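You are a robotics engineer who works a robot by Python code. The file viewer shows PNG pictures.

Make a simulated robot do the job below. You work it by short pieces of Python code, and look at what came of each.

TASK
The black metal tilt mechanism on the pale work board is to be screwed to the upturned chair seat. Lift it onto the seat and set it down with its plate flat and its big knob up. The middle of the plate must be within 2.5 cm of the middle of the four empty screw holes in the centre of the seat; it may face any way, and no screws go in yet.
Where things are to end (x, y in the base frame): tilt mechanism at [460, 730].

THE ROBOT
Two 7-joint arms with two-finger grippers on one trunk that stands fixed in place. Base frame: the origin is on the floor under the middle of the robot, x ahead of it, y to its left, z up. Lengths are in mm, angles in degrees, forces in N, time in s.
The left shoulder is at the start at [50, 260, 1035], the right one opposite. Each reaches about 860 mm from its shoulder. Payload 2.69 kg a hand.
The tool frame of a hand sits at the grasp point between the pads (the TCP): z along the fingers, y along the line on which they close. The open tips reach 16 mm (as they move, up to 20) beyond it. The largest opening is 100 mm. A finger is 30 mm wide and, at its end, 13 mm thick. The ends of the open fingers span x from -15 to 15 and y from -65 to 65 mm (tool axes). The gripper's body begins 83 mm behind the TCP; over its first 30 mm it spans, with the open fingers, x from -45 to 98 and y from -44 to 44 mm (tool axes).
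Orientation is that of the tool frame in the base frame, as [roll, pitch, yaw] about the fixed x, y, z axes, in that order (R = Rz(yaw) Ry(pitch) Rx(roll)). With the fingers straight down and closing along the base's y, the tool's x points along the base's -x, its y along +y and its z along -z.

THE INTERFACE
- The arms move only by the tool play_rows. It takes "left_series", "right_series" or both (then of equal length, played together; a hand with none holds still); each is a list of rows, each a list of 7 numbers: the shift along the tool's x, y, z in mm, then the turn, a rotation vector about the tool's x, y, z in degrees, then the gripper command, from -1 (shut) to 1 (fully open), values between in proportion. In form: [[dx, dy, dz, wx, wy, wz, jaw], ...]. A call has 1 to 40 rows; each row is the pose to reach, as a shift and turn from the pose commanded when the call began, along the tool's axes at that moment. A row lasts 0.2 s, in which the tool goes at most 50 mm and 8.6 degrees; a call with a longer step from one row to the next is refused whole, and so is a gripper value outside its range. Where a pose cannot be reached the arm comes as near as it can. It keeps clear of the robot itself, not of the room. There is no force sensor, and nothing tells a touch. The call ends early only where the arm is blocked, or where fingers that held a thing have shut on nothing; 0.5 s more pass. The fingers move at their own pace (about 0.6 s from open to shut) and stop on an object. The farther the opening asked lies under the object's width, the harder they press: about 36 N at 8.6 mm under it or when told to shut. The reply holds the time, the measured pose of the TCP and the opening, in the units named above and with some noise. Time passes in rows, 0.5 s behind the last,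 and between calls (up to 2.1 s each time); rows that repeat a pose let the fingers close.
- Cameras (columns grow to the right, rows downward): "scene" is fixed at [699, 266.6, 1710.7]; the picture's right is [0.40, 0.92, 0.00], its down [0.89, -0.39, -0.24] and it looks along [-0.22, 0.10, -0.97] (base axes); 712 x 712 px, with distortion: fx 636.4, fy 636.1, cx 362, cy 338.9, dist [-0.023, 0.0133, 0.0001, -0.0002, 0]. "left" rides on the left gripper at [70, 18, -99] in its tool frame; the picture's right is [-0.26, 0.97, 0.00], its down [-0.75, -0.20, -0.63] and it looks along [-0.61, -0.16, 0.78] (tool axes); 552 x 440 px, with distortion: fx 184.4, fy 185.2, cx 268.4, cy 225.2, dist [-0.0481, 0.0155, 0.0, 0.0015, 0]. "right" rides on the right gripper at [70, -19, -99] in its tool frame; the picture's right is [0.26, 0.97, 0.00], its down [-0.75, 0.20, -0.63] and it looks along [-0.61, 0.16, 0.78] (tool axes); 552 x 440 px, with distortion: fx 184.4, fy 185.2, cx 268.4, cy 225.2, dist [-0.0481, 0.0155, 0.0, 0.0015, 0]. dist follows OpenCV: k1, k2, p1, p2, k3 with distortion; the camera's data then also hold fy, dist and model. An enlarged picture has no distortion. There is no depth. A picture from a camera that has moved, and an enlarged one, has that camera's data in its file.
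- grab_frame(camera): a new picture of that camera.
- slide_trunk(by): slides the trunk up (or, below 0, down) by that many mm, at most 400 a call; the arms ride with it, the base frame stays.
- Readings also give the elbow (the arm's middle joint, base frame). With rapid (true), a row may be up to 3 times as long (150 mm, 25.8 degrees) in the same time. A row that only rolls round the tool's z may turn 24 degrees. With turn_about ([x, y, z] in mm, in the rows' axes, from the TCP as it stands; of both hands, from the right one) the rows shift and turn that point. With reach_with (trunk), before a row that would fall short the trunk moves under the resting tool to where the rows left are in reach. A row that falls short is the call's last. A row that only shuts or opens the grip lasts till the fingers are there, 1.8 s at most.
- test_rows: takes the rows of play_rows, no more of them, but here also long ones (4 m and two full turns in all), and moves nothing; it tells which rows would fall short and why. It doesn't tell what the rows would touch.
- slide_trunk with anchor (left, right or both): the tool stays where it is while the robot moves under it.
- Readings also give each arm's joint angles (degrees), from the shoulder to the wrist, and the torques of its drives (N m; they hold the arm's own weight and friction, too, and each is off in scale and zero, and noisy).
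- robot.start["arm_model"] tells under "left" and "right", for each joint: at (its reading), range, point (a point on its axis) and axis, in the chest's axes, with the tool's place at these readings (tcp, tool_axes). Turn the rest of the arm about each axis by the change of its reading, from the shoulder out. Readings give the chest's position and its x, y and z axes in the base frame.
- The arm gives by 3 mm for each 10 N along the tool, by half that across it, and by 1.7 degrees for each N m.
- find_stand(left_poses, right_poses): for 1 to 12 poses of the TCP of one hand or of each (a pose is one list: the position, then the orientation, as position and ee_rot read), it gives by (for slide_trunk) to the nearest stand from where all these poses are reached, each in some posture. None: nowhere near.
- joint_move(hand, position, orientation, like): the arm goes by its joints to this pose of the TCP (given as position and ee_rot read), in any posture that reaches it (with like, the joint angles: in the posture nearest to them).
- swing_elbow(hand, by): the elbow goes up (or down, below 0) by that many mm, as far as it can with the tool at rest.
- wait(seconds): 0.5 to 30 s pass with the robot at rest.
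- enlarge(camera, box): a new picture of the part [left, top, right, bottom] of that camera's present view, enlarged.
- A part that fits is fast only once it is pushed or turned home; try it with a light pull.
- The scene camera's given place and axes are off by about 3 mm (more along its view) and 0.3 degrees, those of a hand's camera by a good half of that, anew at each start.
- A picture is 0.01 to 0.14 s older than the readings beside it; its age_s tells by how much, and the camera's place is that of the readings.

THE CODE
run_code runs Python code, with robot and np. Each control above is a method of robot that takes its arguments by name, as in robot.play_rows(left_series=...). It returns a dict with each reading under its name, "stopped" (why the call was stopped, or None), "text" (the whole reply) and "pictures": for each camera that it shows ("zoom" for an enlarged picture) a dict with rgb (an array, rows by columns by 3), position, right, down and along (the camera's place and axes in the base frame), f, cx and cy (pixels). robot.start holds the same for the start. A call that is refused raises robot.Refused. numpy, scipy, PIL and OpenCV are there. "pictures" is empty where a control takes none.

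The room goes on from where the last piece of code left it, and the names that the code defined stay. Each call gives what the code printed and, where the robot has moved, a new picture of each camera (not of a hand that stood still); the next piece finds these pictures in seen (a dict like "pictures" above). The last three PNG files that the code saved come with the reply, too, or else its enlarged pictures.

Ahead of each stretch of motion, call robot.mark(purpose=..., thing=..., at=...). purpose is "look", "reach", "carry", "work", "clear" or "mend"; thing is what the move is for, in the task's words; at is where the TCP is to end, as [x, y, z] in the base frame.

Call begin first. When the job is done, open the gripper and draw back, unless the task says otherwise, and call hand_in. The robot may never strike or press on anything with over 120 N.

Request:
begin()

```text
The code runs in /workdir/runs/start0.
t: 0.0
left_position: [337.1, 441.0, 1009.2]
left_ee_rot: [-179.9, 0.1, 180.0]
left_gripper_width: 99.9
left_joint angles: [8.7, 108.5, 12.4, 115.0, 116.1, -100.6, 28.1]
left_joint torques: [6.43, 10.96, 7.05, -2.1, -0.12, -0.12, -0.17]
left_elbow: [53.3, 571.1, 1144.5]
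right_position: [445.0, 19.4, 977.3]
right_ee_rot: [180.0, 0.0, -180.0]
right_gripper_width: 99.9
right_joint angles: [93.3, 5.2, -68.7, 85.4, -88.3, 111.8, -98.8]
right_joint torques: [17.21, 0.17, 7.18, -0.19, -0.01, -0.03, -0.04]
right_elbow: [379.6, -270.5, 1063.0]
trunk travel left (down, up): [-93.0, 229.0]
chest position: [-1.0, 1.0, 1035.0]
chest axes: [[1.0, 0.0004, 0.0], [-0.0004, 1.0, 0.0], [0.0, 0.0, 1.0]]
at 0 s; pictures: scene, right, left
```

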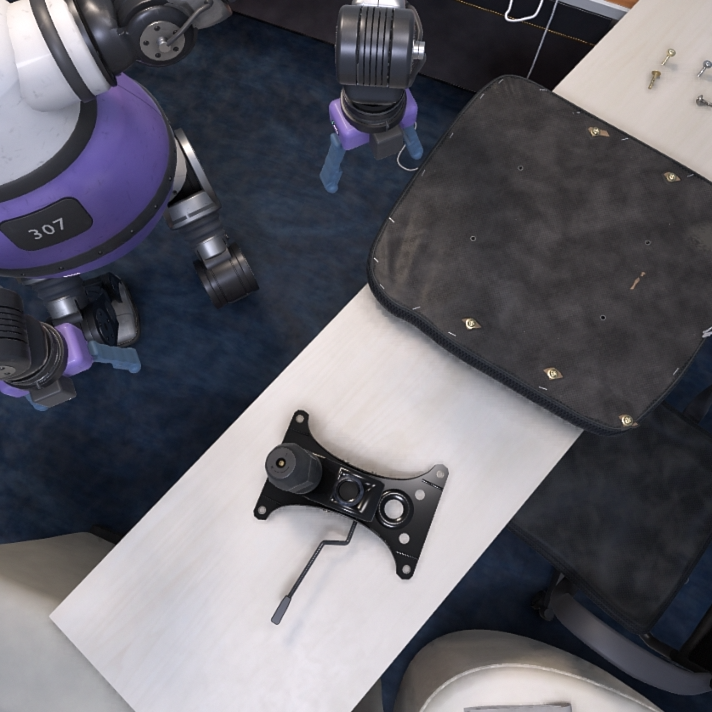

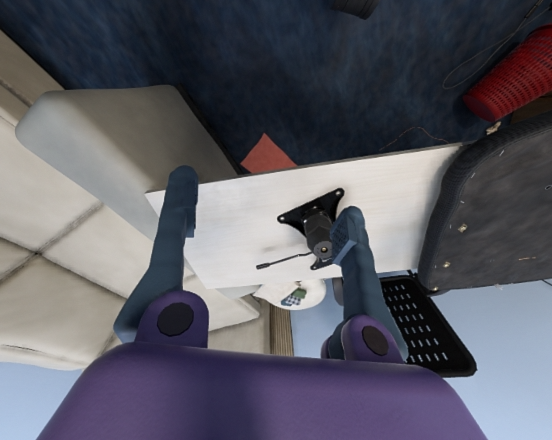

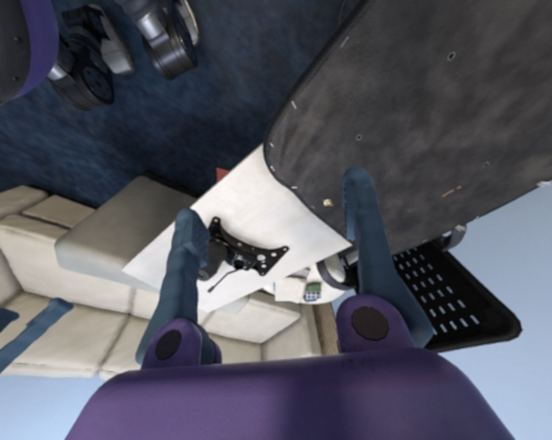

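```python
import json
print(robot.start.keys())
for k,v in robot.start['pictures'].items():
    print(k,{a:b for a,b in v.items() if a!='rgb'})
print(json.dumps(robot.start['arm_model'],default=str))
z1=robot.enlarge(camera='scene',box=[230,390,470,630])
z2=robot.enlarge(camera='scene',box=[420,100,712,392])
print(z1['text']); print({a:b for a,b in z1['pictures']['zoom'].items() if a!='rgb'})
print(z1['pictures']['zoom']['rgb'].shape)
```

```text
dict_keys(['stopped', 'text', 't', 'left_position', 'left_ee_rot', 'left_gripper_width', 'left_joint angles', 'left_joint torques', 'left_elbow', 'right_position', 'right_ee_rot', 'right_gripper_width', 'right_joint angles', 'right_joint torques', 'right_elbow', 'trunk travel left (down, up)', 'chest position', 'chest axes', 'pictures', 'arm_model'])
scene {'position': array([ 699. ,  266.6, 1710.7]), 'right': array([0.3996, 0.9167, 0.    ]), 'down': array([ 0.8892, -0.3876, -0.2431]), 'along': array([-0.2228,  0.0971, -0.97  ]), 'f': 636.4, 'cx': 362.0, 'cy': 338.9, 'fy': 636.1, 'dist': array([-0.023 ,  0.0133,  0.0001, -0.0002,  0.    ]), 'model': 'radial', 'age_s': 0.023}
right {'position': array([3.7480e+02, 1.0000e-01, 1.0751e+03]), 'right': array([-2.584e-01,  9.660e-01,  8.000e-04]), 'down': array([0.7501, 0.2   , 0.6304]), 'along': array([ 0.6087,  0.1635, -0.7763]), 'f': 184.4, 'cx': 268.4, 'cy': 225.2, 'fy': 185.2, 'dist': array([-0.0481,  0.0155,  0.    ,  0.0015,  0.    ]), 'model': 'radial', 'age_s': 0.026}
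left {'position': array([ 266.9,  460.3, 1107.3]), 'right': array([2.572e-01, 9.664e-01, 3.000e-04]), 'down': array([ 0.7501, -0.1998,  0.6305]), 'along': array([ 0.6094, -0.162 , -0.7761]), 'f': 184.4, 'cx': 268.4, 'cy': 225.2, 'fy': 185.2, 'dist': array([-0.0481,  0.0155,  0.    ,  0.0015,  0.    ]), 'model': 'radial', 'age_s': 0.04}
{"left": {"at": [8.72, 108.54, 12.36, 115.01, 116.08, -100.56, 28.08], "range": [[-66.0, 170.0], [-23.0, 147.0], [-147.0, 147.0], [2.0, 144.0], [-164.0, 164.0], [-115.0, 115.0], [-172.0, 172.0]], "point": [[50.0, 191.4, 0.0], [50.0, 260.0, 0.0], [45.2, 353.9, 31.1], [52.8, 571.5, 110.7], [148.7, 540.8, 138.1], [337.4, 440.1, 177.9], [337.4, 440.1, 122.9]], "axis": [[0.0, -1.0, 0.0], [0.9884, 0.0, 0.1516], [0.0482, -0.9481, -0.3143], [0.352, 0.3106, -0.883], [-0.8675, 0.4625, -0.1831], [-0.4704, -0.8824, -0.0001], [0.0001, -0.0001, 1.0]], "slides": [false, false, false, false, false, false, false], "tcp": [337.4, 440.2, -27.1], "tool_axes": [[-1.0, -0.0003, 0.0001], [-0.0003, 1.0, 0.0001], [-0.0001, 0.0001, -1.0]]}, "right": {"at": [93.34, 5.18, -68.69, 85.38, -88.26, 111.78, -98.85], "range": [[-66.0, 170.0], [-23.0, 147.0], [-147.0, 147.0], [2.0, 144.0], [-164.0, 164.0], [-115.0, 115.0], [-172.0, 172.0]], "point": [[50.0, -191.4, 0.0], [50.0, -260.0, 0.0], [148.4, -268.9, 5.7], [379.4, -271.2, 26.5], [413.7, -180.5, 65.1], [444.7, 19.1, 145.9], [444.7, 19.1, 90.9]], "axis": [[0.0, -1.0, 0.0], [0.0583, 0.0, -0.9983], [0.9942, -0.0902, 0.0581], [-0.0871, -0.3619, 0.9281], [0.1425, 0.9176, 0.3712], [-0.9881, 0.1535, -0.0001], [0.0001, 0.0, -1.0]], "slides": [false, false, false, false, false, false, false], "tcp": [444.7, 19.1, -59.1], "tool_axes": [[-1.0, -0.0003, -0.0001], [-0.0003, 1.0, 0.0], [0.0001, 0.0, -1.0]]}}
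2.95 times; it has an f, cx and cy of its own
{'position': array([ 699. ,  266.6, 1710.7]), 'right': array([0.3996, 0.9167, 0.    ]), 'down': array([ 0.8892, -0.3876, -0.2431]), 'along': array([-0.2228,  0.0971, -0.97  ]), 'f': 1876.4, 'cx': 391.5, 'cy': -150.9, 'age_s': 0.023}
(712, 712, 3)
at 0 s; pictures: 002_zoom.png, 003_zoom.png
```

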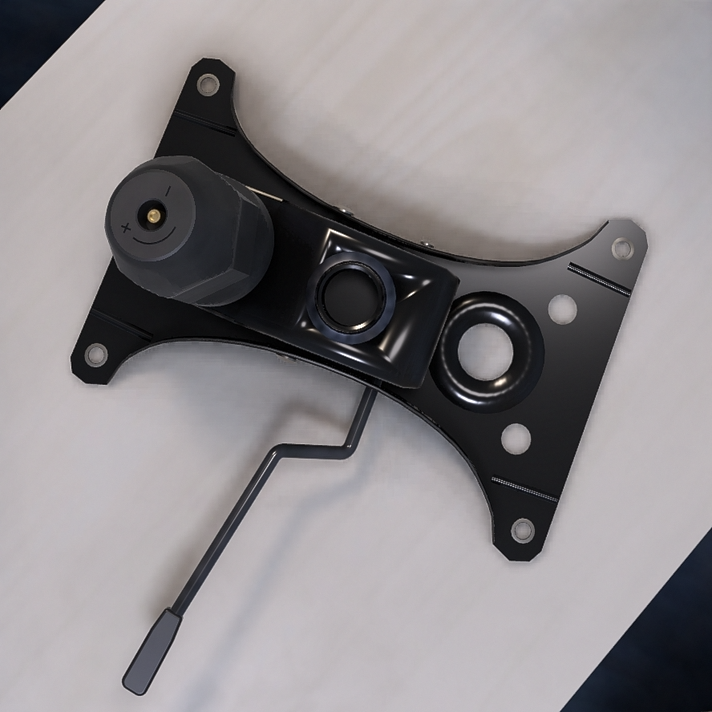

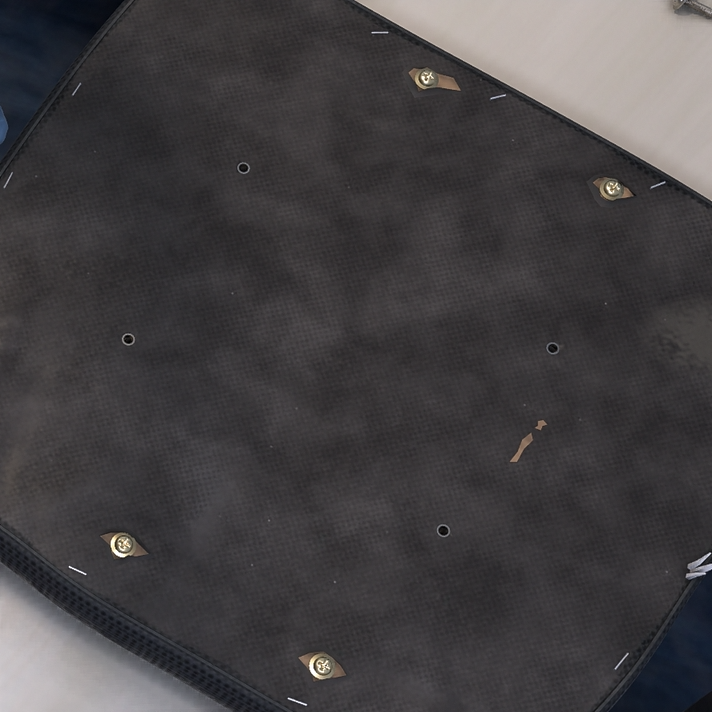

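```python
z3=robot.enlarge(camera='right',box=[250,175,370,285])
z4=robot.enlarge(camera='left',box=[185,200,305,305])
z5=robot.enlarge(camera='left',box=[310,30,530,220])
for z in (z3,z4,z5): print({a:b for a,b in z['pictures']['zoom'].items() if a!='rgb'},z['pictures']['zoom']['rgb'].shape)
```

```text
{'position': array([3.7480e+02, 1.0000e-01, 1.0751e+03]), 'right': array([-2.584e-01,  9.660e-01,  8.000e-04]), 'down': array([0.7501, 0.2   , 0.6304]), 'along': array([ 0.6087,  0.1635, -0.7763]), 'f': 734.2, 'cx': 107.4, 'cy': 202.0, 'age_s': 0.026} (443, 552, 3)
{'position': array([ 266.9,  460.3, 1107.3]), 'right': array([2.572e-01, 9.664e-01, 3.000e-04]), 'down': array([ 0.7501, -0.1998,  0.6305]), 'along': array([ 0.6094, -0.162 , -0.7761]), 'f': 768.1, 'cx': 376.2, 'cy': 105.8, 'age_s': 0.04} (443, 552, 3)
{'position': array([ 266.9,  460.3, 1107.3]), 'right': array([2.572e-01, 9.664e-01, 3.000e-04]), 'down': array([ 0.7501, -0.1998,  0.6305]), 'along': array([ 0.6094, -0.162 , -0.7761]), 'f': 416.1, 'cx': -74.0, 'cy': 454.4, 'age_s': 0.04} (443, 552, 3)
at 0 s; pictures: 004_zoom.png, 005_zoom.png, 006_zoom.png
```

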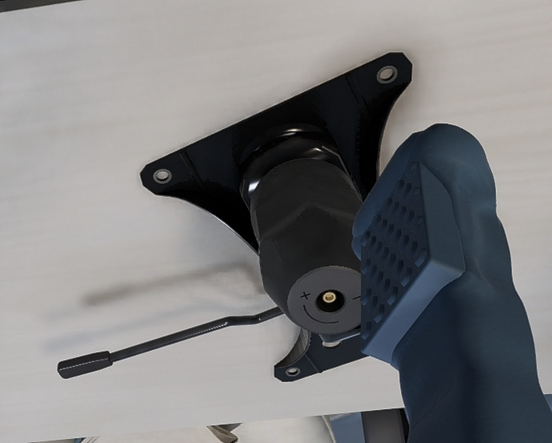

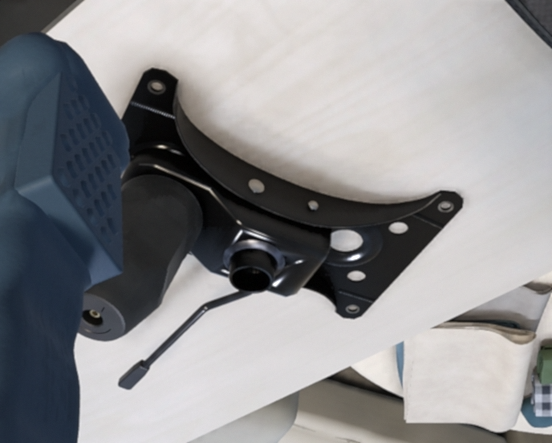

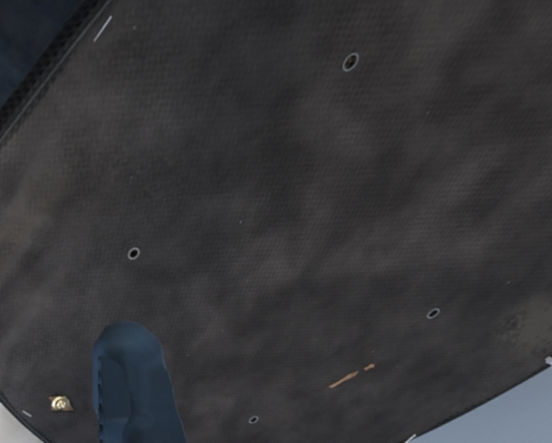

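```python
np.set_printoptions(precision=1,suppress=True)
Z=lambda z:z['pictures']['zoom']
def ray(c,u,v):
    d=c['along']+c['right']*(u-c['cx'])/c['f']+c['down']*(v-c['cy'])/c.get('fy',c['f'])
    return np.array(c['position'],float),d/np.linalg.norm(d)
def tri(*obs):
    A=np.zeros((3,3));b=np.zeros(3);rs=[ray(*o) for o in obs]
    for p,d in rs:
        M=np.eye(3)-np.outer(d,d);A+=M;b+=M@p
    X=np.linalg.solve(A,b)
    return X,[round(float(np.linalg.norm(np.cross(X-p,d))),1) for p,d in rs]
def atz(c,u,v,z):
    p,d=ray(c,u,v);return p+d*(z-p[2])/d[2]
def proj(c,X):
    q=np.array(X)-c['position'];w=q@c['along']
    return np.array([c['cx']+c['f']*(q@c['right'])/w,c['cy']+c.get('fy',c['f'])*(q@c['down'])/w])
S1,S2,R1,L1,L2=map(Z,(z1,z2,z3,z4,z5))
P={}
P['A']=tri((S1,208,84),(R1,387,74),(L1,156.5,87.5))
P['B']=tri((S1,96,355),(R1,162,176))
P['C']=tri((S1,622,248),(L1,446,206))
P['D']=tri((S1,522.5,530),(R1,293,372),(L1,352,309))
P['knob']=tri((S1,153,215),(R1,329.5,297),(L1,95,314))
P['h1']=tri((S1,562,309),(L1,398,228))
P['h2']=tri((S1,516,438),(L1,356,276))
P['sock']=tri((S1,351,296),(L1,252,273))
P['lever']=tri((S1,133,691),(R1,60,370),(L1,123,385))
P['s1']=tri((S2,243.5,168),(L2,350.5,62))
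P['s2']=tri((S2,128,339),(L2,133.5,253.5))
P['s3']=tri((S2,552.5,348),(L2,433,313.5))
P['s4']=tri((S2,443.5,530.5),(L2,253.5,420))
P['scr']=tri((S2,123,544),(L2,61,404))
for k,v in P.items():print(k,v)
```

```text
A (array([545.4, 224.2, 678.3]), [1.7, 1.6, 2.4])
B (array([653.7, 114.4, 678.6]), [1.1, 1.1])
C (array([714.9, 396.8, 681.1]), [2.0, 2.0])
D (array([825. , 286.8, 680. ]), [1.6, 1.7, 2.5])
knob (array([612.3, 183.2, 813.8]), [1.7, 1.6, 2.6])
h1 (array([731. , 353.7, 680.6]), [1.7, 1.7])
h2 (array([781. , 303.8, 681.3]), [1.6, 1.6])
sock (array([681.1, 253.8, 744.8]), [1.4, 1.4])
lever (array([809.7,  81.7, 732.1]), [1.2, 2.2, 2.4])
s1 (array([310.8, 727.7, 744. ]), [0.9, 0.9])
s2 (array([393.5, 599.1, 742.9]), [1.5, 1.5])
s3 (array([513.6, 858.5, 742.5]), [0.9, 0.9])
s4 (array([597. , 729.6, 742.6]), [1.4, 1.4])
scr (array([522.2, 533. , 745. ]), [2.0, 2.0])
at 0 s; pictures: none, as the robot has not moved
```

```python
from PIL import Image
import cv2
def bright(c,name,g=0.5,s=1.4):
    im=(255*(c['rgb']/255.)**g).astype(np.uint8)
    im=cv2.resize(im,None,fx=s,fy=s,interpolation=cv2.INTER_CUBIC) if s!=1 else im
    Image.fromarray(im).save(name)
S3=Z(robot.enlarge(camera='scene',box=[258,420,398,560]))
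L3=Z(robot.enlarge(camera='left',box=[198,222,272,282]))
R3=Z(robot.enlarge(camera='right',box=[280,195,362,268]))
bright(S3,'a.png',s=1);bright(L3,'b.png',s=2);bright(R3,'c.png',s=2)
```

```text
at 0 s; pictures: a.png, b.png, c.png
```

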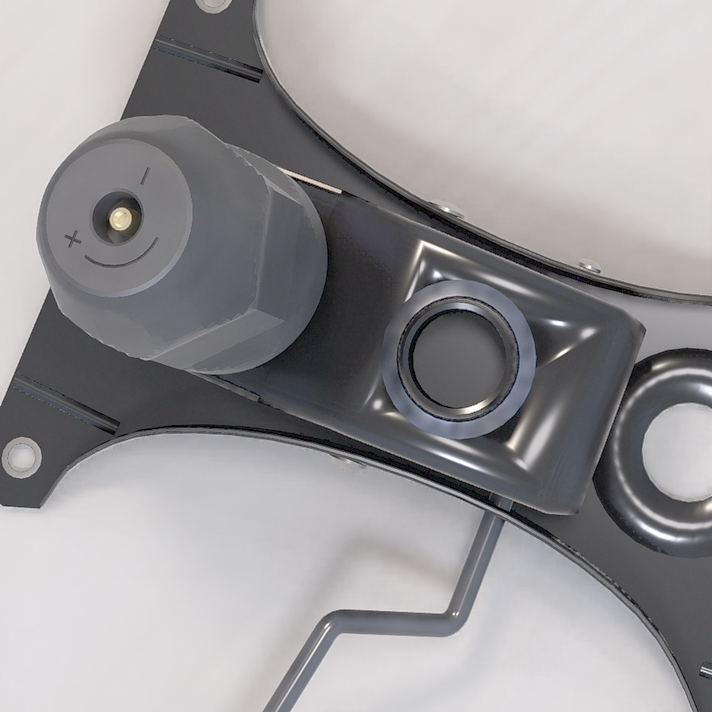

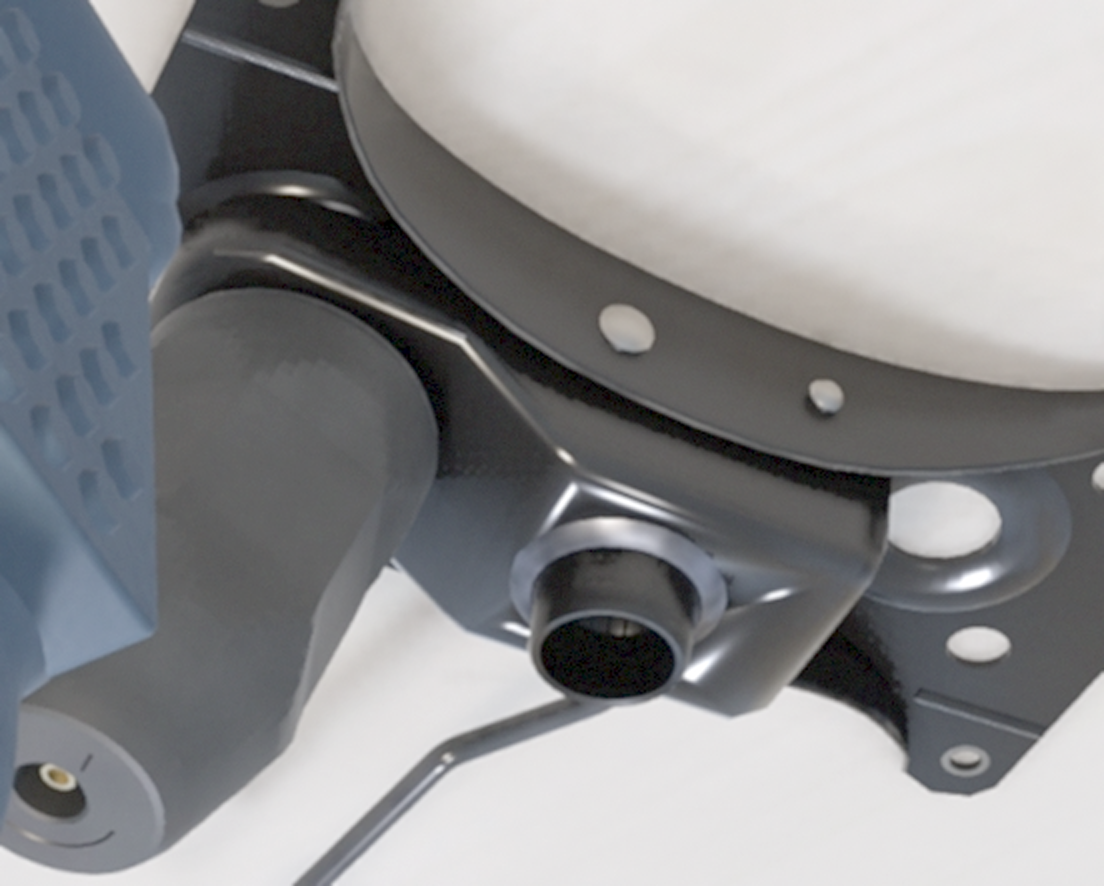

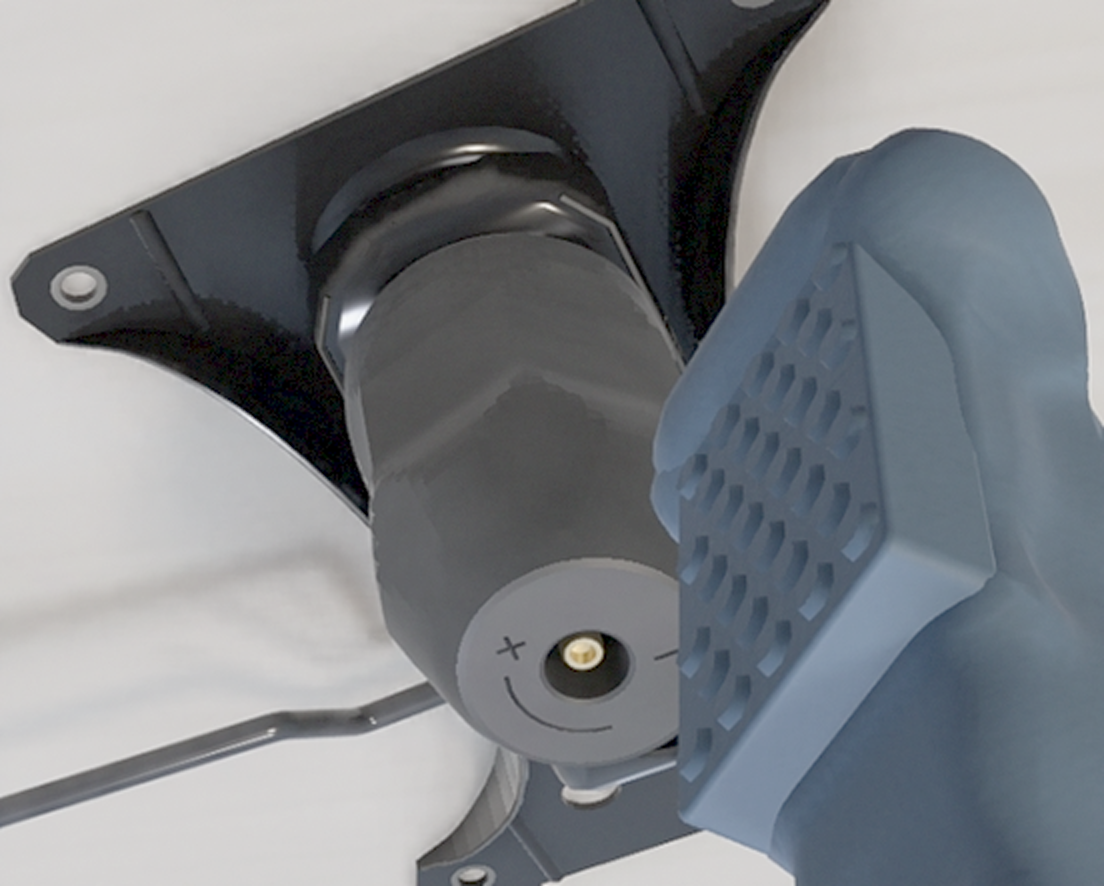

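```python
Cm=np.mean([P[k][0] for k in 'ABCD'],0)
U=(P['C'][0]+P['D'][0]-P['A'][0]-P['B'][0]);U[2]=0;U/=np.linalg.norm(U);V=np.cross([0,0,1],U)
print(Cm,np.degrees(np.arctan2(U[1],U[0])))
def loc(X): X=np.array(X);return np.array([(X-Cm)@U,(X-Cm)@V,X[2]])
for k in ['A','B','C','D','knob','sock','lever']:print(k,loc(P[k][0]))
def t2(n,*o):
    X,e=tri(*o);print(n,loc(X),e);return X
t2('rivet1',(S3,447,208),(L3,626/2,328/2))
t2('rivet2',(S3,590,265),(L3,826/2,397/2))
t2('sock top',(S3,459,358),(L3,607/2,655/2))
t2('sock base',(S3,459,359),(L3,618/2,587/2))
t2('box corner +v',(S3,642,325),(L3,880/2,560/2))
t2('box corner -v',(S3,575,513),(L3,745/2,712/2))
t2('kink',(S3,342,191),(L3,464/2,338/2))
t2('knobtop',(S3,119,217),(L3,50/2,783/2),(R3,587/2,666/2))
t2('lever bend',(S3,333,620),(L3,447/2,757/2),(R3,277/2,726/2))
t2('lever bend2',(S3,455,625),(R3,365/2,720/2))
for n,u,v,z in [('sockL',398,358,750),('sockR',521,358,750),('wall+',490,245,712),('wall-',410,468,712),('box+',500,255,725),('box-',420,462,725),('knob+',250,153,760),('knob-',165,368,760),('knobr',327,262,720),('knobhex',283,320,770),('knobhex2',272,190,770)]:
    print(n,loc(atz(S3,u,v,z)))
```

```text
[684.8 255.6 679.5] 45.35063489164558
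A [-120.3   77.1  678.3]
B [-122.3  -77.1  678.6]
C [121.7  77.8 681.1]
D [120.8 -77.8 680. ]
knob [-102.4    0.7  813.8]
sock [ -3.8   1.3 744.8]
lever [ -35.9 -211.1  732.1]
rivet1 [-24.5  41.7 699.4] [1.5, 1.5]
rivet2 [ 22.9  41.6 697.1] [1.6, 1.6]
sock top [ -3.6   0.8 749.7] [1.3, 1.3]
sock base [ -3.7   0.7 731.5] [1.5, 1.5]
box corner +v [ 43.7  29.7 725.5] [1.8, 1.8]
box corner -v [ 42.2 -28.7 727.8] [0.4, 0.4]
kink [-55.9  34.2 711.5] [1.3, 1.3]
knobtop [-102.6    0.8  815.8] [1.3, 1.6, 1.1]
lever bend [-11.5 -83.9 722.1] [1.9, 2.9, 2.3]
lever bend2 [ 21.2 -72.9 698.1] [0.5, 0.5]
sockL [-21.3  -6.  750. ]
sockR [ 12.    6.9 750. ]
wall+ [ -9.1  35.  712. ]
wall- [ -7.7 -34.6 712. ]
box+ [ -4.9  32.9 725. ]
box- [ -5.3 -31.5 725. ]
knob+ [-82.7  32.6 760. ]
knob- [-82.3 -32.6 760. ]
knobr [-52.9  12.4 720. ]
knobhex [-55.   -7.9 770. ]
knobhex2 [-71.7  24.7 770. ]
at 0 s; pictures: none, as the robot has not moved
```

```python
from scipy.spatial.transform import Rotation as Ro
def Rm(rpy): return Ro.from_euler('xyz',rpy,degrees=True).as_matrix()
def down(yaw): return Rm([180,0,yaw])
cmd_p=np.array(robot.start['left_position'],float);cmd_R=down(180)
def rows_of(poses,p0=None,R0=None):
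    p0=cmd_p if p0 is None else p0;R0=cmd_R if R0 is None else R0
    return [[*map(float,R0.T@(np.array(p)-p0)),*map(float,Ro.from_matrix(R0.T@R).as_rotvec(degrees=True)),float(j)] for p,R,j in poses]
yawM=np.degrees(np.arctan2(U[1],U[0]))
Cs=np.mean([P[k][0] for k in ['s1','s2','s3','s4']],0)
d=P['s3'][0]+P['s4'][0]-P['s1'][0]-P['s2'][0];yawS=np.degrees(np.arctan2(d[1],d[0]));print(Cs,yawS)
G=Cm-8*U;G[2]=703
Us=np.array([np.cos(np.radians(yawS)),np.sin(np.radians(yawS)),0])
T=Cs-8*Us;T[2]=769
up=np.array([0,0,1.])
print(robot.find_stand(left_poses=[[*G,180,0,yawM],[*(G+150*up),180,0,yawM],[*(T+50*up),180,0,yawS],[*T,180,0,yawS]])['text'])
r=robot.test_rows(left_series=rows_of([(G+150*up,down(yawM),1),(G,down(yawM),1),(G+120*up,down(yawM),1),(T+50*up,down(yawS),1),(T,down(yawS),1)]))
print(r['text'])
# wall profile
for u,v in [(285,110),(330,160),(400,203),(490,243),(560,272),(640,295),(700,302)]: print('+',loc(atz(S3,u,v,708)))
for u,v in [(130,433),(200,430),(300,443),(410,472),(500,515),(580,562),(640,625)]: print('-',loc(atz(S3,u,v,708)))
for u,v in [(400,130),(500,225),(620,280),(750,330),(900,372),(1050,392)]: print('base',loc(atz(L3,u/2,v/2,678)))
```

```text
[453.7 728.7 743. ] 32.74726114986958
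by: None
left hand would fall short: row 1, 2, 3, 4, 5 (row 1: joint 1, 2 at its end (1 is at the shoulder); short by 94.0 mm and 30.0 degrees; another posture of the arm reaches the last pose; with reach_with the robot looks for a place from which the rows are in reach)
+ [-83.1  50.5 708. ]
+ [-64.4  41.4 708. ]
+ [-39.5  37.  708. ]
+ [ -9.4  35.7 708. ]
+ [ 13.6  35.3 708. ]
+ [ 38.8  37.7 708. ]
+ [ 56.5  42.3 708. ]
- [-90.3 -55.6 708. ]
- [-70.9 -47.2 708. ]
- [-41.4 -39.9 708. ]
- [ -7.4 -35.8 708. ]
- [ 22.3 -37.7 708. ]
- [ 49.5 -41.6 708. ]
- [ 72.5 -52.  708. ]
base [-81.8  51.4 678. ]
base [-53.1  36.5 678. ]
base [-23.8  34.2 678. ]
base [  7.8  34.4 678. ]
base [ 43.3  39.2 678. ]
base [ 76.1  50.4 678. ]
at 0 s; pictures: scene
```

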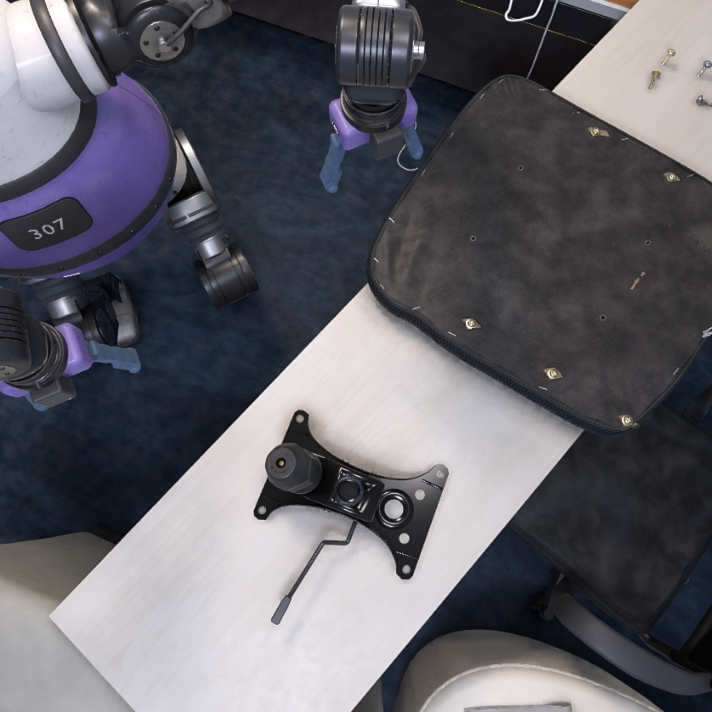

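```python
from scipy.optimize import least_squares
AM=robot.start['arm_model']['left']
q0=np.array(AM['at']);rng=np.array(AM['range']);pts=np.array(AM['point']);axs=np.array(AM['axis'])
def fk(q,cz=1035):
    R=np.eye(3);t=np.zeros(3);J=[]
    for i in range(7):
        J.append((R@pts[i]+t+np.array([-1,1,cz]),R@axs[i]))
        Ri=Ro.from_rotvec(axs[i]/np.linalg.norm(axs[i])*np.radians(q[i]-q0[i])).as_matrix()
        t=t+R@(pts[i]-Ri@pts[i]);R=R@Ri
    return R@np.array(AM['tcp'])+t+np.array([-1,1,cz]),R@np.array(AM['tool_axes']).T,J
def ik(p,R,qi,cz=1035,w=0.003):
    def f(q):
        a,b,_=fk(q,cz);return np.r_[a-p,5*Ro.from_matrix(b@R.T).as_rotvec(degrees=True),w*(q-qi)]
    s=least_squares(f,np.clip(qi,rng[:,0]+1,rng[:,1]-1),bounds=(rng[:,0],rng[:,1]))
    return s.x,np.linalg.norm(s.fun[:6])
rs=np.random.default_rng(0)
for nm,p,y in [('G',G,yawM),('T',T,yawS)]:
  for cz in (1035,960):
    print(nm,cz)
    for k in range(6):
        qi=q0 if k==0 else rs.uniform(rng[:,0],rng[:,1])
        q,e=ik(p,down(y),qi,cz)
        if e<5: print('  ',q,round(e,1),fk(q,cz)[2][3][0])
for nm,p,y in [('G',G,yawM),('G+',G+150*up,yawM),('T+',T+50*up,yawS),('T',T,yawS),('T60',T,60),('T90',T,90),('G225',G,225)]:
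    print(nm,robot.find_stand(left_poses=[[*p,180,0,y]])['text'], '|', robot.test_rows(left_series=rows_of([(p,down(y),1)]))['text'])
```

```text
G 1035
   [  89.1    5.9 -147.    25.4  -35.9   68.    54. ] 0.0 [ 378.1  284.  1012.9]
   [  89.1   -7.9  147.    25.4 -144.2  -68.  -141.3] 0.0 [ 377.1  226.5 1012.9]
   [  80.3  -13.4   97.7   25.4  -94.9  -77.2 -146.8] 0.0 [369.5 203.9 977.3]
   [  66.6    2.6  -16.4   25.4 -164.    91.    50. ] 0.0 [359.4 270.1 921.7]
G 960
   [  71.1    8.6  -33.6   34.7   34.9  -99.8 -123.6] 0.0 [364.7 299.6 869.7]
T 1035
   [ 76.5  71.6 -81.9  46.1 -89.8  83.7   6.9] 0.0 [ 169.4  567.8 1009.1]
   [-66.  116.9  23.   46.  -48.2  67.9   0.7] 0.0 [ 199.3  551.7 1081.8]
T 960
   [ -66.   108.8   53.5   49.3  104.4  -84.5 -172. ] 3.4 [164.7 568.3 998.5]
   [100.7  26.9 104.4  47.5  69.9  82.7 -39.2] 0.0 [ 330.4  427.8 1008. ]
   [ -66.   108.8   53.5   49.3  104.4  -84.5 -172. ] 3.4 [164.7 568.3 998.5]
   [ 122.7   66.8 -147.    47.5  -62.7   79.8    4.7] 0.0 [ 175.9  560.  1021.6]
   [ 78.6  28.3  67.7  47.5 116.7 102.8 -38. ] 0.0 [326.7 433.8 912. ]
G by: None | left hand would fall short: row 1 (row 1: joint 1, 2 at its end (1 is at the shoulder); short by 147.0 mm and 40.0 degrees; another posture of the arm reaches the last pose; with reach_with the robot looks for a place from which the rows are in reach)
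G+ by: None | left hand would fall short: row 1 (row 1: joint 1, 2 at its end (1 is at the shoulder); short by 94.0 mm and 30.0 degrees; another posture of the arm reaches the last pose; with reach_with the robot looks for a place from which the rows are in reach)
T+ by: 0.0 | left hand would fall short: row 1 (row 1: joint 7 at its end (1 is at the shoulder); short by 3.0 mm and 1.0 degrees; another posture of the arm reaches the last pose; with reach_with the robot looks for a place from which the rows are in reach)
T by: 0.0 | left hand would fall short: row 1 (row 1: joint 1, 7 at its end (1 is at the shoulder); short by 8.0 mm and 3.0 degrees; another posture of the arm reaches the last pose; with reach_with the robot looks for a place from which the rows are in reach)
T60 by: 0.0 | every row is in reach
T90 by: 0.0 | every row is in reach
G225 by: None | left hand would fall short: row 1 (row 1: joint 1, 2 at its end (1 is at the shoulder); short by 148.0 mm and 13.0 degrees; another posture of the arm reaches the last pose; with reach_with the robot looks for a place from which the rows are in reach)
at 0 s; pictures: scene
```

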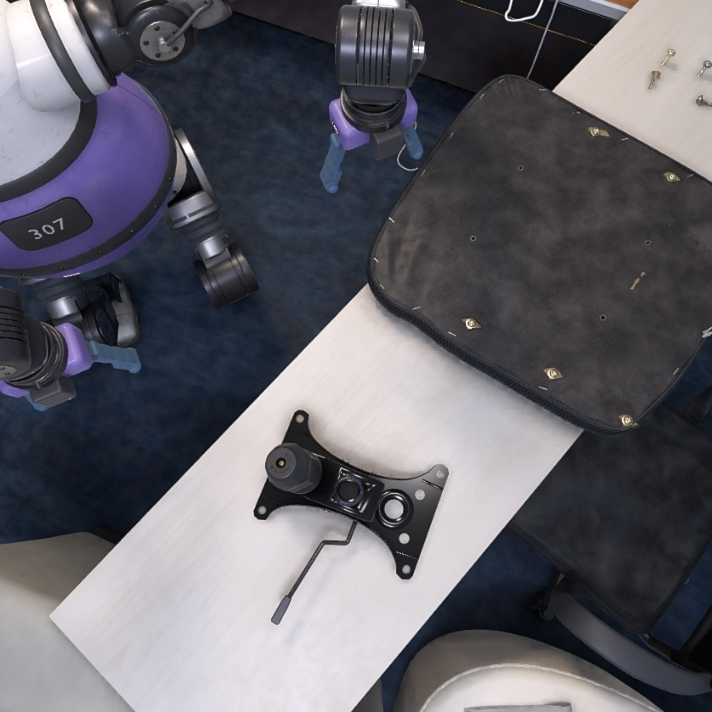

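```python
def ik3(p,R,j3,qi,cz=1035):
    def f(q):
        a,b,_=fk(q,cz);return np.r_[a-p,5*Ro.from_matrix(b@R.T).as_rotvec(degrees=True),q[2]-j3]
    s=least_squares(f,qi);return s.x,np.linalg.norm(s.fun[:6])
PG=G+170*up
for j3 in (-30,-45,-60,-75,-90):
    print(j3)
    for nm,p,y in [('PG',PG,yawM),('G',G,yawM),('T+',T+40*up,yawS),('T',T,yawS)]:
        q,e=ik3(p,down(y),j3,np.array([80,20,j3,30,60,-95,-130.]));print('  ',nm,q,round(e,1),fk(q)[2][3][0])
for j3 in (-45,-60,-75):
    qg,e=ik3(PG,down(yawM),j3,np.array([80,20,j3,30,60,-95,-130.]))
    print(j3)
    for s in np.linspace(0,1,11):
        a,b,J=fk(q0+(qg-q0)*s);print('  ',a,np.round(b[:,2]*100),J[3][0])
```

```text
-30
   PG [  79.     7.8  -30.    35.2   32.9 -109.1 -124. ] 0.0 [374.5 296.1 989.2]
   G [  67.8    5.3  -30.    25.4   29.6  -89.8 -127.2] 0.0 [360.6 281.7 926.5]
   T+ [  55.2   66.   -30.    47.4   61.1 -100.1 -175.7] 0.0 [176.7 558.4 967.5]
   T [  50.7   65.   -30.    46.    62.6  -95.2 -175.9] 0.0 [175.  555.8 954.4]
-45
   PG [  81.8   11.4  -45.    35.2   48.5 -106.1 -120.3] 0.0 [ 373.9  312.5 1002.2]
   G [  69.8    7.9  -45.    25.4   44.3  -87.8 -124.5] 0.0 [362.5 292.5 934.8]
   T+ [  61.6   69.1  -45.    47.4   70.4  -96.4 -174. ] 0.0 [170.7 564.3 985.2]
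   T [  56.8   68.1  -45.    46.    72.1  -91.4 -174.3] 0.0 [170.6 562.  972.3]
-60
   PG [  85.3   14.1  -60.    35.2   63.3 -102.3 -117.7] 0.0 [ 373.   324.6 1018.7]
   G [  72.4    9.9  -60.    25.4   58.7  -85.2 -122.4] 0.0 [364.7 300.6 945.3]
   T+ [  69.3   71.2  -60.    47.4   78.2  -93.1 -173.1] 0.0 [ 167.6  567.7 1000.9]
   T [  64.2   70.2  -60.    46.    80.   -88.1 -173.5] 0.0 [168.9 565.5 988.2]
-75
   PG [  89.5   15.8  -75.    35.2   77.5  -98.1 -116.2] 0.0 [ 371.9  332.  1037.3]
   G [  75.4   11.1  -75.    25.4   73.   -82.2 -121.1] 0.0 [367.3 305.6 957.4]
   T+ [  77.9   72.3  -75.    47.4   85.   -90.1 -172.6] 0.0 [ 166.3  569.5 1015.2]
   T [  72.6   71.3  -75.    46.    87.1  -85.  -173.1] 0.0 [ 168.9  567.4 1002.7]
-90
   PG [  93.9   16.3  -90.    35.2   91.3  -93.7 -115.7] 0.0 [ 370.6  334.5 1057. ]
   G [  78.6   11.5  -90.    25.4   87.2  -78.9 -120.5] 0.0 [369.9 307.3 970.4]
   T+ [  87.    72.6  -90.    47.4   91.3  -87.3 -172.5] 0.0 [ 166.4  570.  1028.8]
   T [  81.3   71.7  -90.    46.    93.8  -82.2 -173.2] 0.0 [ 170.4  568.  1016.4]
-45
   [ 336.4  441.2 1007.9] [  -0.    0. -100.] [  51.8  572.5 1145.7]
   [366.4 486.1 997.3] [ 11. -10. -99.] [  53.5  586.7 1091.4]
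   [396.7 520.9 972. ] [ 18. -19. -96.] [  69.3  591.  1038.5]
   [431.3 538.9 936.4] [ 21. -27. -94.] [ 97.9 585.1 991.5]
   [471.3 536.5 897.1] [ 21. -33. -92.] [137.  569.2 954.1]
   [515.2 513.4 861.5] [ 18. -37. -91.] [183.2 543.9 929. ]
   [559.8 472.7 835.6] [ 13. -38. -91.] [232.3 510.  917.9]
   [601.  419.8 823. ] [  7. -35. -93.] [279.9 468.5 921.3]
   [635.5 361.3 825.2] [  2. -28. -96.] [321.8 420.7 938.1]
   [661.7 303.1 842. ] [ -1. -16. -99.] [354.1 368.2 966.2]
   [679.1 249.9 873. ] [   0.   -0. -100.] [ 373.9  312.5 1002.2]
-60
   [ 336.4  441.2 1007.9] [  -0.    0. -100.] [  51.8  572.5 1145.7]
   [363.9 482.5 992.4] [  9. -13. -99.] [  52.9  586.6 1092.4]
   [393.3 512.1 962.9] [ 14. -24. -96.] [  68.4  591.  1040.7]
   [427.8 524.  924.4] [ 16. -33. -93.] [ 97.  585.6 994.9]
   [467.8 515.6 884.2] [ 16. -39. -91.] [136.2 570.7 959. ]
   [511.2 488.  849.4] [ 12. -43. -89.] [182.5 546.6 935.6]
   [554.7 445.5 825.1] [  7. -44. -90.] [231.8 514.2 926.6]
   [594.7 394.4 814.4] [  1. -40. -92.] [279.4 474.5 932.1]
   [629.1 341.4 818.5] [ -3. -31. -95.] [321.2 428.7 951. ]
   [657.2 292.1 837.8] [ -4. -17. -98.] [353.3 378.2 981. ]
   [679.1 249.9 873. ] [   0.   -0. -100.] [ 373.   324.6 1018.7]
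-75
   [ 336.4  441.2 1007.9] [  -0.    0. -100.] [  51.8  572.5 1145.7]
   [361.7 479.  987.6] [  7. -15. -99.] [  52.4  586.5 1092.8]
   [390.3 503.3 953.9] [ 11. -28. -95.] [  67.9  591.  1041.7]
   [424.7 508.9 912.8] [ 12. -38. -92.] [ 96.9 585.9 996.9]
   [464.4 494.3 871.7] [ 10. -46. -88.] [136.7 571.4 962.4]
   [507.  462.1 837.2] [  6. -50. -87.] [183.7 547.9 941. ]
   [548.8 417.7 814. ] [  0. -49. -87.] [233.3 516.3 934.4]
   [587.4 368.4 804.6] [ -5. -44. -90.] [281.  477.7 942.6]
   [621.7 321.1 810.2] [ -8. -34. -94.] [322.3 433.1 964.4]
   [652.2 280.9 832.2] [ -6. -19. -98.] [353.5 384.1 997.2]
   [679.1 249.9 873. ] [   0.   -0. -100.] [ 371.9  332.  1037.3]
at 0 s; pictures: none, as the robot has not moved
```

```python
PG=G+175*up
qg,e=ik3(PG,down(yawM),-45,np.array([80,20,-45,30,60,-95,-130.]))
robot.mark(purpose='reach',thing='tilt mechanism',at=[float(x) for x in G])
r=robot.joint_move(hand='left',position=[float(x) for x in PG],orientation=[180,0,float(yawM)],like=[float(x) for x in qg])
print(r['text'])
cmd_p=PG.copy();cmd_R=down(yawM)
```

```text
t: 3.9
left_position: [678.1, 250.1, 877.4]
left_ee_rot: [179.9, -0.1, 45.3]
left_gripper_width: 99.9
left_joint angles: [81.5, 11.5, -43.6, 36.1, 47.3, -106.9, -120.2]
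left_joint torques: [22.98, -1.14, 3.57, 4.78, -0.15, -0.11, -0.21]
left_elbow: [374.9, 311.7, 999.6]
right_position: [445.0, 19.5, 977.3]
right_ee_rot: [180.0, 0.0, -180.0]
right_gripper_width: 99.9
right_joint angles: [93.3, 5.2, -68.7, 85.4, -88.3, 111.8, -98.9]
right_joint torques: [16.82, 0.63, 7.24, -0.16, 0.0, -0.02, -0.02]
right_elbow: [379.6, -270.5, 1063.0]
trunk travel left (down, up): [-93.0, 229.0]
chest position: [-0.9, 1.1, 1035.3]
chest axes: [[1.0, -0.0001, -0.0001], [0.0001, 1.0, -0.0002], [0.0001, 0.0002, 1.0]]
at 4 s; pictures: scene, left
```

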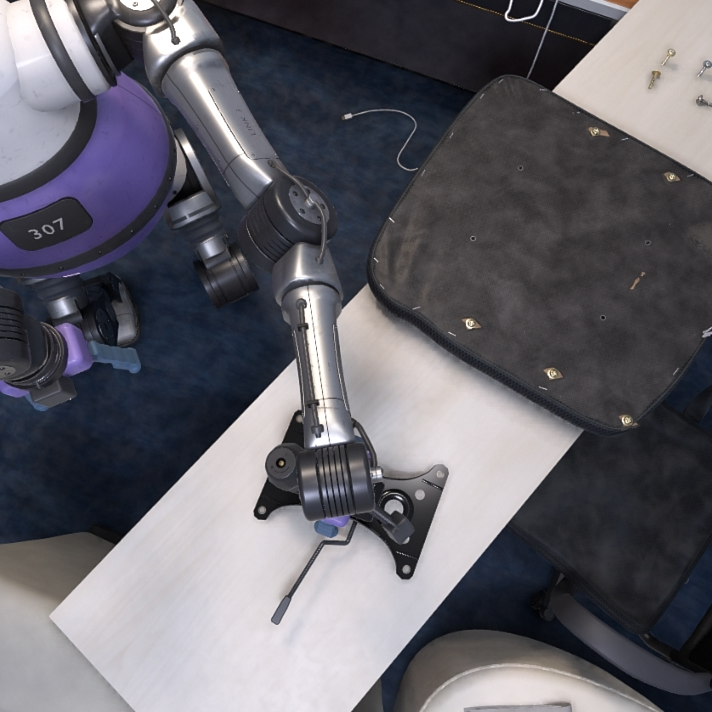

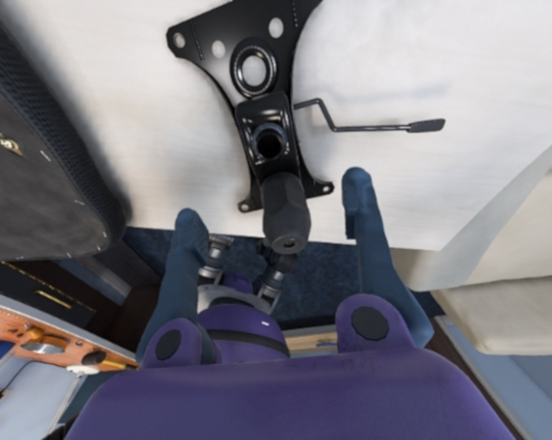

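```python
tau_free=np.array(r['left_joint torques'])
L4=Z(robot.enlarge(camera='left',box=[130,10,430,265]))
bright(L4,'a.png',s=2)
print({a:b for a,b in L4.items() if a!='rgb'})
for k in ['A','B','C','h1','h2','knob','sock']: print(k,proj(L4,P[k][0])*2)
Ty=Cs-8*U;Ty[2]=769
print(robot.test_rows(left_series=rows_of([(G,down(yawM),1),(G+120*up,down(yawM),1),(Ty+50*up,down(yawM),1),(Ty,down(yawM),1),(Ty+170*up,down(yawM),1)]))['text'])
```

```text
{'position': array([739.9, 286.8, 975.9]), 'right': array([ 0.5, -0.9,  0. ]), 'down': array([-0.7, -0.4,  0.6]), 'along': array([-0.5, -0.3, -0.8]), 'f': 310.3, 'cx': 257.1, 'cy': 374.3, 'age_s': 0.046}
A [435.4 693.4]
B [708.6 634.7]
C [191.1 116. ]
h1 [331.4 149.5]
h2 [531.4  73.5]
knob [580.1 815.3]
sock [509.2 489.5]
every row is in reach
at 4 s; pictures: scene, a.png
```

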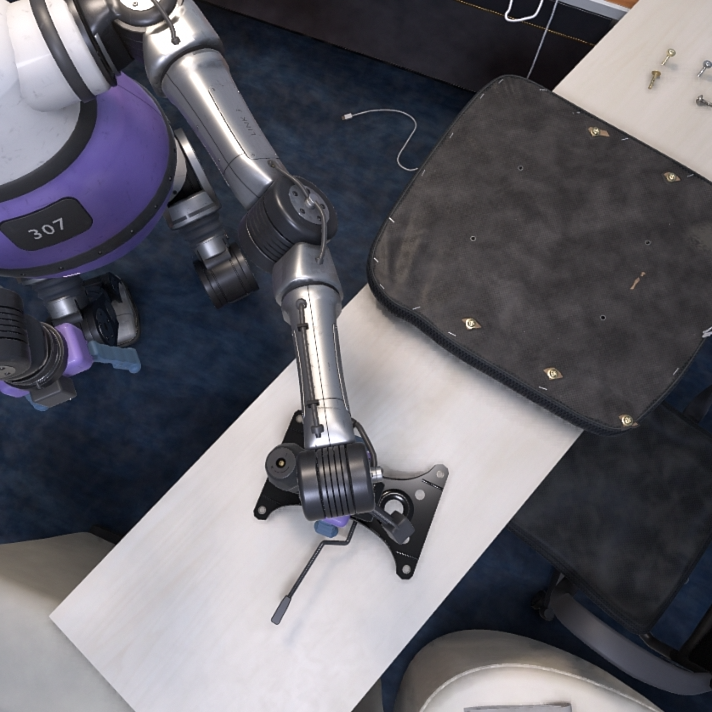

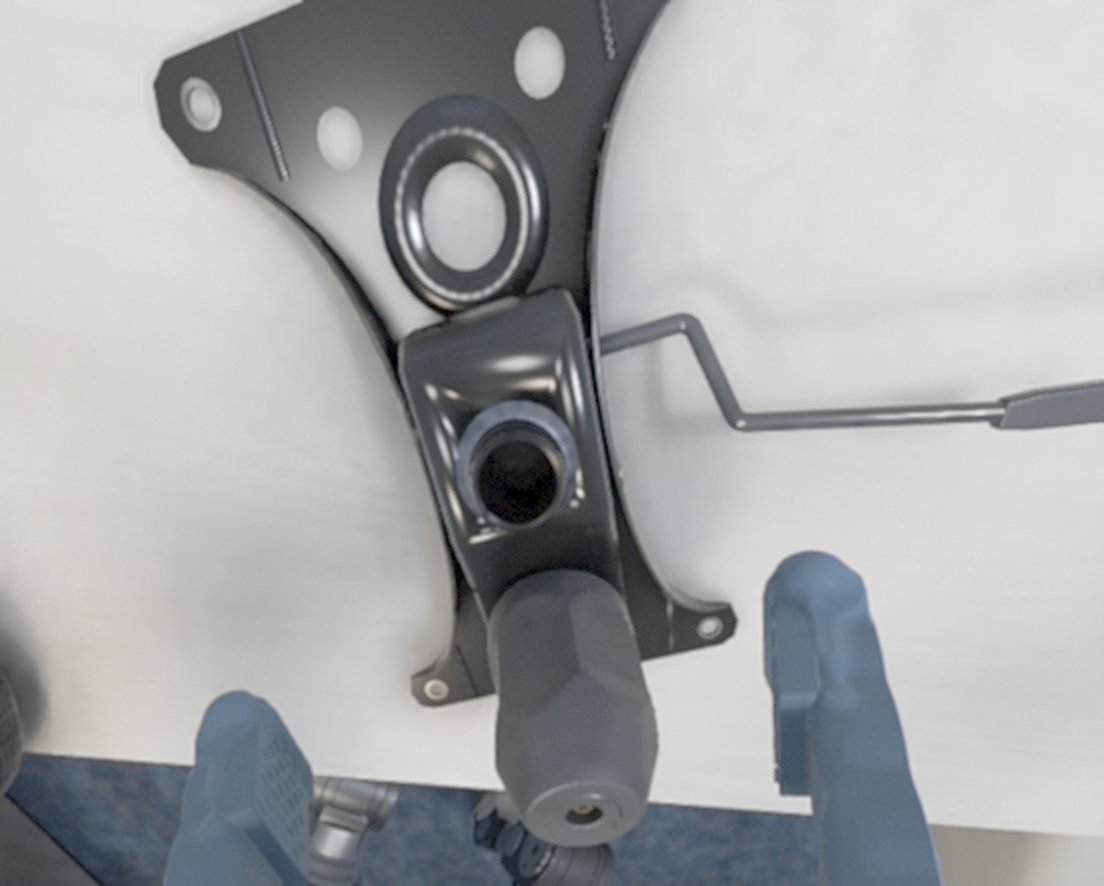

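```python
obs={
'A':[('s',S1,208,84),('r',R1,387,74),('l',L1,156.5,87.5),('l',L4,436/2,689/2)],
'B':[('s',S1,96,355),('r',R1,162,176),('l',L4,709.5/2,627/2)],
'C':[('s',S1,622,248),('l',L1,446,206),('l',L4,201/2,105/2)],
'D':[('s',S1,522.5,530),('r',R1,293,372),('l',L1,352,309)],
'knob':[('s',S1,153,215),('r',R1,329.5,297),('l',L1,95,314),('l',L4,583/2,808/2)],
'h1':[('s',S1,562,309),('l',L1,398,228),('l',L4,339/2,138/2)],
'h2':[('s',S1,516,438),('l',L1,356,276),('l',L4,539/2,63/2)],
'sock':[('s',S3,459,358),('l',L3,607/2,655/2),('l',L4,518/2,481/2)],
'bend':[('s',S3,333,620),('l',L3,447/2,757/2),('r',R3,277/2,726/2),('l',L4,738/2,421/2)],
's1':[('s',S2,243.5,168),('l',L2,350.5,62)],
's2':[('s',S2,128,339),('l',L2,133.5,253.5)],
's3':[('s',S2,552.5,348),('l',L2,433,313.5)],
's4':[('s',S2,443.5,530.5),('l',L2,253.5,420)],
'scr':[('s',S2,123,544),('l',L2,61,404)]}
def corr(c,e):
    B=np.array([c['right'],c['down'],c['along']]).T
    B2=B@Ro.from_rotvec(np.radians(e[3:])).as_matrix()
    d={k:v for k,v in c.items()};d['position']=c['position']+B@e[:3];d['right'],d['down'],d['along']=B2.T;return d
def bundle(obs):
    ks=list(obs);X0=np.array([tri(*[o[1:] for o in obs[k]])[0] for k in ks])
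    ix={'s':0,'l':1,'r':2};sig=np.array([[3,3,6,.3,.3,.3],[1.7,1.7,3,.18,.18,.18],[1.7,1.7,3,.18,.18,.18]])
    def f(x):
        E=x[:18].reshape(3,6);X=x[18:].reshape(-1,3);o=[(E/sig).ravel()]
        for k,Xk in zip(ks,X):
            for n,c,u,v in obs[k]:
                o.append((proj(corr(c,E[ix[n]]),Xk)-[u,v])/1.0)
        return np.concatenate(o)
    s=least_squares(f,np.r_[np.zeros(18),X0.ravel()])
    return dict(zip('slr',s.x[:18].reshape(3,6))),dict(zip(ks,s.x[18:].reshape(-1,3))),np.sqrt(np.mean(s.fun[18:]**2))
E,Q,rms=bundle(obs);print(rms,{k:np.round(v,2).tolist() for k,v in E.items()})
for k in Q:print(k,Q[k],loc(Q[k]))
Cm2=np.mean([Q[k] for k in 'ABCD'],0);Cs2=np.mean([Q[k] for k in ['s1','s2','s3','s4']],0)
d=Q['C']+Q['D']-Q['A']-Q['B'];print(Cm2,np.degrees(np.arctan2(d[1],d[0])),Cs2)
```

```text
0.29714254057913986 {'s': [0.75, 1.12, -7.58, -0.08, 0.14, 0.04], 'l': [-0.24, -0.61, 0.34, 0.21, 0.05, 0.08], 'r': [-0.02, 0.47, 1.32, 0.03, 0.03, 0.02]}
A [547.3 225.  674. ] [-118.4   76.4  674. ]
B [657.7 115.  674. ] [-119.   -79.6  674. ]
C [720.1 398.1 672.7] [126.2  75.  672.7]
D [830.1 287.9 674.6] [125.2 -80.7 674.6]
knob [614.6 183.3 810.4] [-100.7   -0.8  810.4]
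h1 [736.3 354.5 672.3] [106.6  32.9 672.3]
h2 [786.8 303.8 672.6] [106.1 -38.7 672.6]
sock [685.8 253.1 742.7] [ -1.   -2.5 742.7]
bend [740.  188.7 717.4] [ -8.7 -86.3 717.4]
s1 [310.3 736.3 734.4] [ 78.9 604.3 734.4]
s2 [394.6 604.1 735. ] [ 44.  451.4 735. ]
s3 [517.  868.1 734.9] [317.9 549.8 734.9]
s4 [601.5 736.4 735.2] [283.5 397.1 735.2]
scr [525.1 536.2 738.2] [ 87.4 310.9 738.2]
[688.8 256.5 673.8] 45.05771476386835 [455.8 736.2 734.9]
at 4 s; pictures: none, as the robot has not moved
```

```python
Cm=Cm2;yawM=45.06;U=np.array([np.cos(np.radians(yawM)),np.sin(np.radians(yawM)),0]);V=np.cross(up,U)
G=Cm-8*U;G[2]=696
def ease(s): return 0.5-0.5*np.cos(np.pi*s)
def play(poses,**kw):
    global cmd_p,cmd_R
    rows=rows_of(poses)
    t=robot.test_rows(left_series=rows)['text']
    if 'every row is in reach' not in t:
        print('NOT PLAYED',t);return None
    r=robot.play_rows(left_series=rows,**kw)
    cmd_p=np.array(poses[-1][0],float);cmd_R=poses[-1][1]
    print(r['stopped']);print(r['text']);return r
n=9
poses=[(cmd_p+(G-cmd_p)*ease(i/n),down(yawM),0.9) for i in range(1,n+1)]+[(G,down(yawM),-1)]
r=play(poses)
```

```text
None
t: 7.0
left_position: [682.4, 249.2, 695.8]
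left_ee_rot: [179.9, -0.1, 45.1]
left_gripper_width: 86.6
left_joint angles: [70.9, 6.2, -44.8, 20.2, 43.9, -85.2, -126.9]
left_joint torques: [21.7, 1.13, 2.1, 4.33, -0.52, -0.84, -0.21]
left_elbow: [365.1, 281.2, 940.5]
right_position: [445.2, 19.3, 977.2]
right_ee_rot: [180.0, 0.0, -180.0]
right_gripper_width: 99.9
right_joint angles: [93.3, 5.2, -68.7, 85.4, -88.3, 111.8, -98.9]
right_joint torques: [17.34, 0.28, 7.15, -0.19, 0.01, -0.02, 0.0]
right_elbow: [379.6, -270.5, 1063.0]
left joints allow a turn about the tool's z of: [40.0, -300.0]
trunk travel left (down, up): [-93.0, 229.0]
chest position: [-0.8, 0.9, 1035.3]
chest axes: [[1.0, 0.0, -0.0003], [0.0, 1.0, 0.0001], [0.0003, -0.0001, 1.0]]
at 7 s; pictures: scene, left
```

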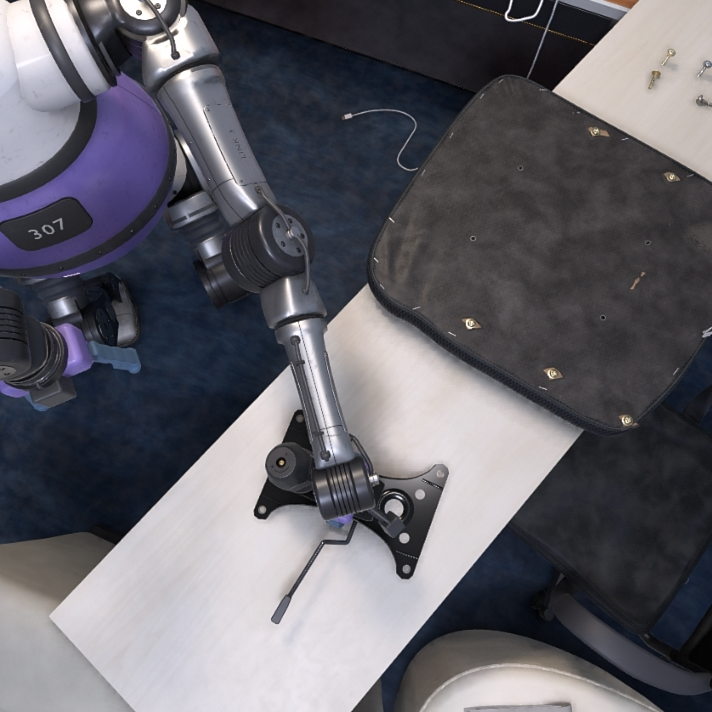

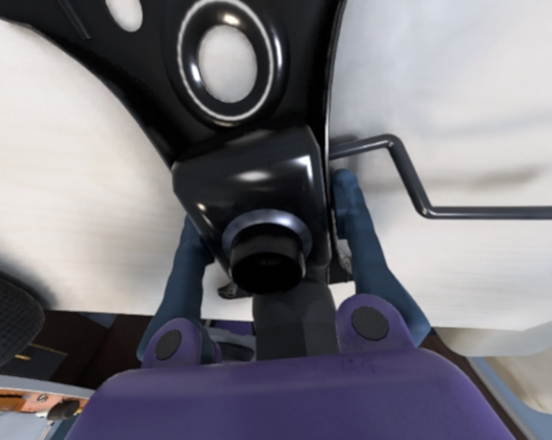

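```python
g=robot.grab_frame(camera='left');print(g['text'])
L5=Z(robot.enlarge(camera='left',box=[270,140,430,300]))
L6=Z(robot.enlarge(camera='left',box=[140,170,280,310]))
R5=Z(robot.enlarge(camera='right',box=[270,190,370,290]))
bright(L5,'a.png',s=2);bright(L6,'b.png',s=2);bright(R5,'c.png',s=2)
```

```text
taken
at 7 s; pictures: a.png, b.png, c.png
```

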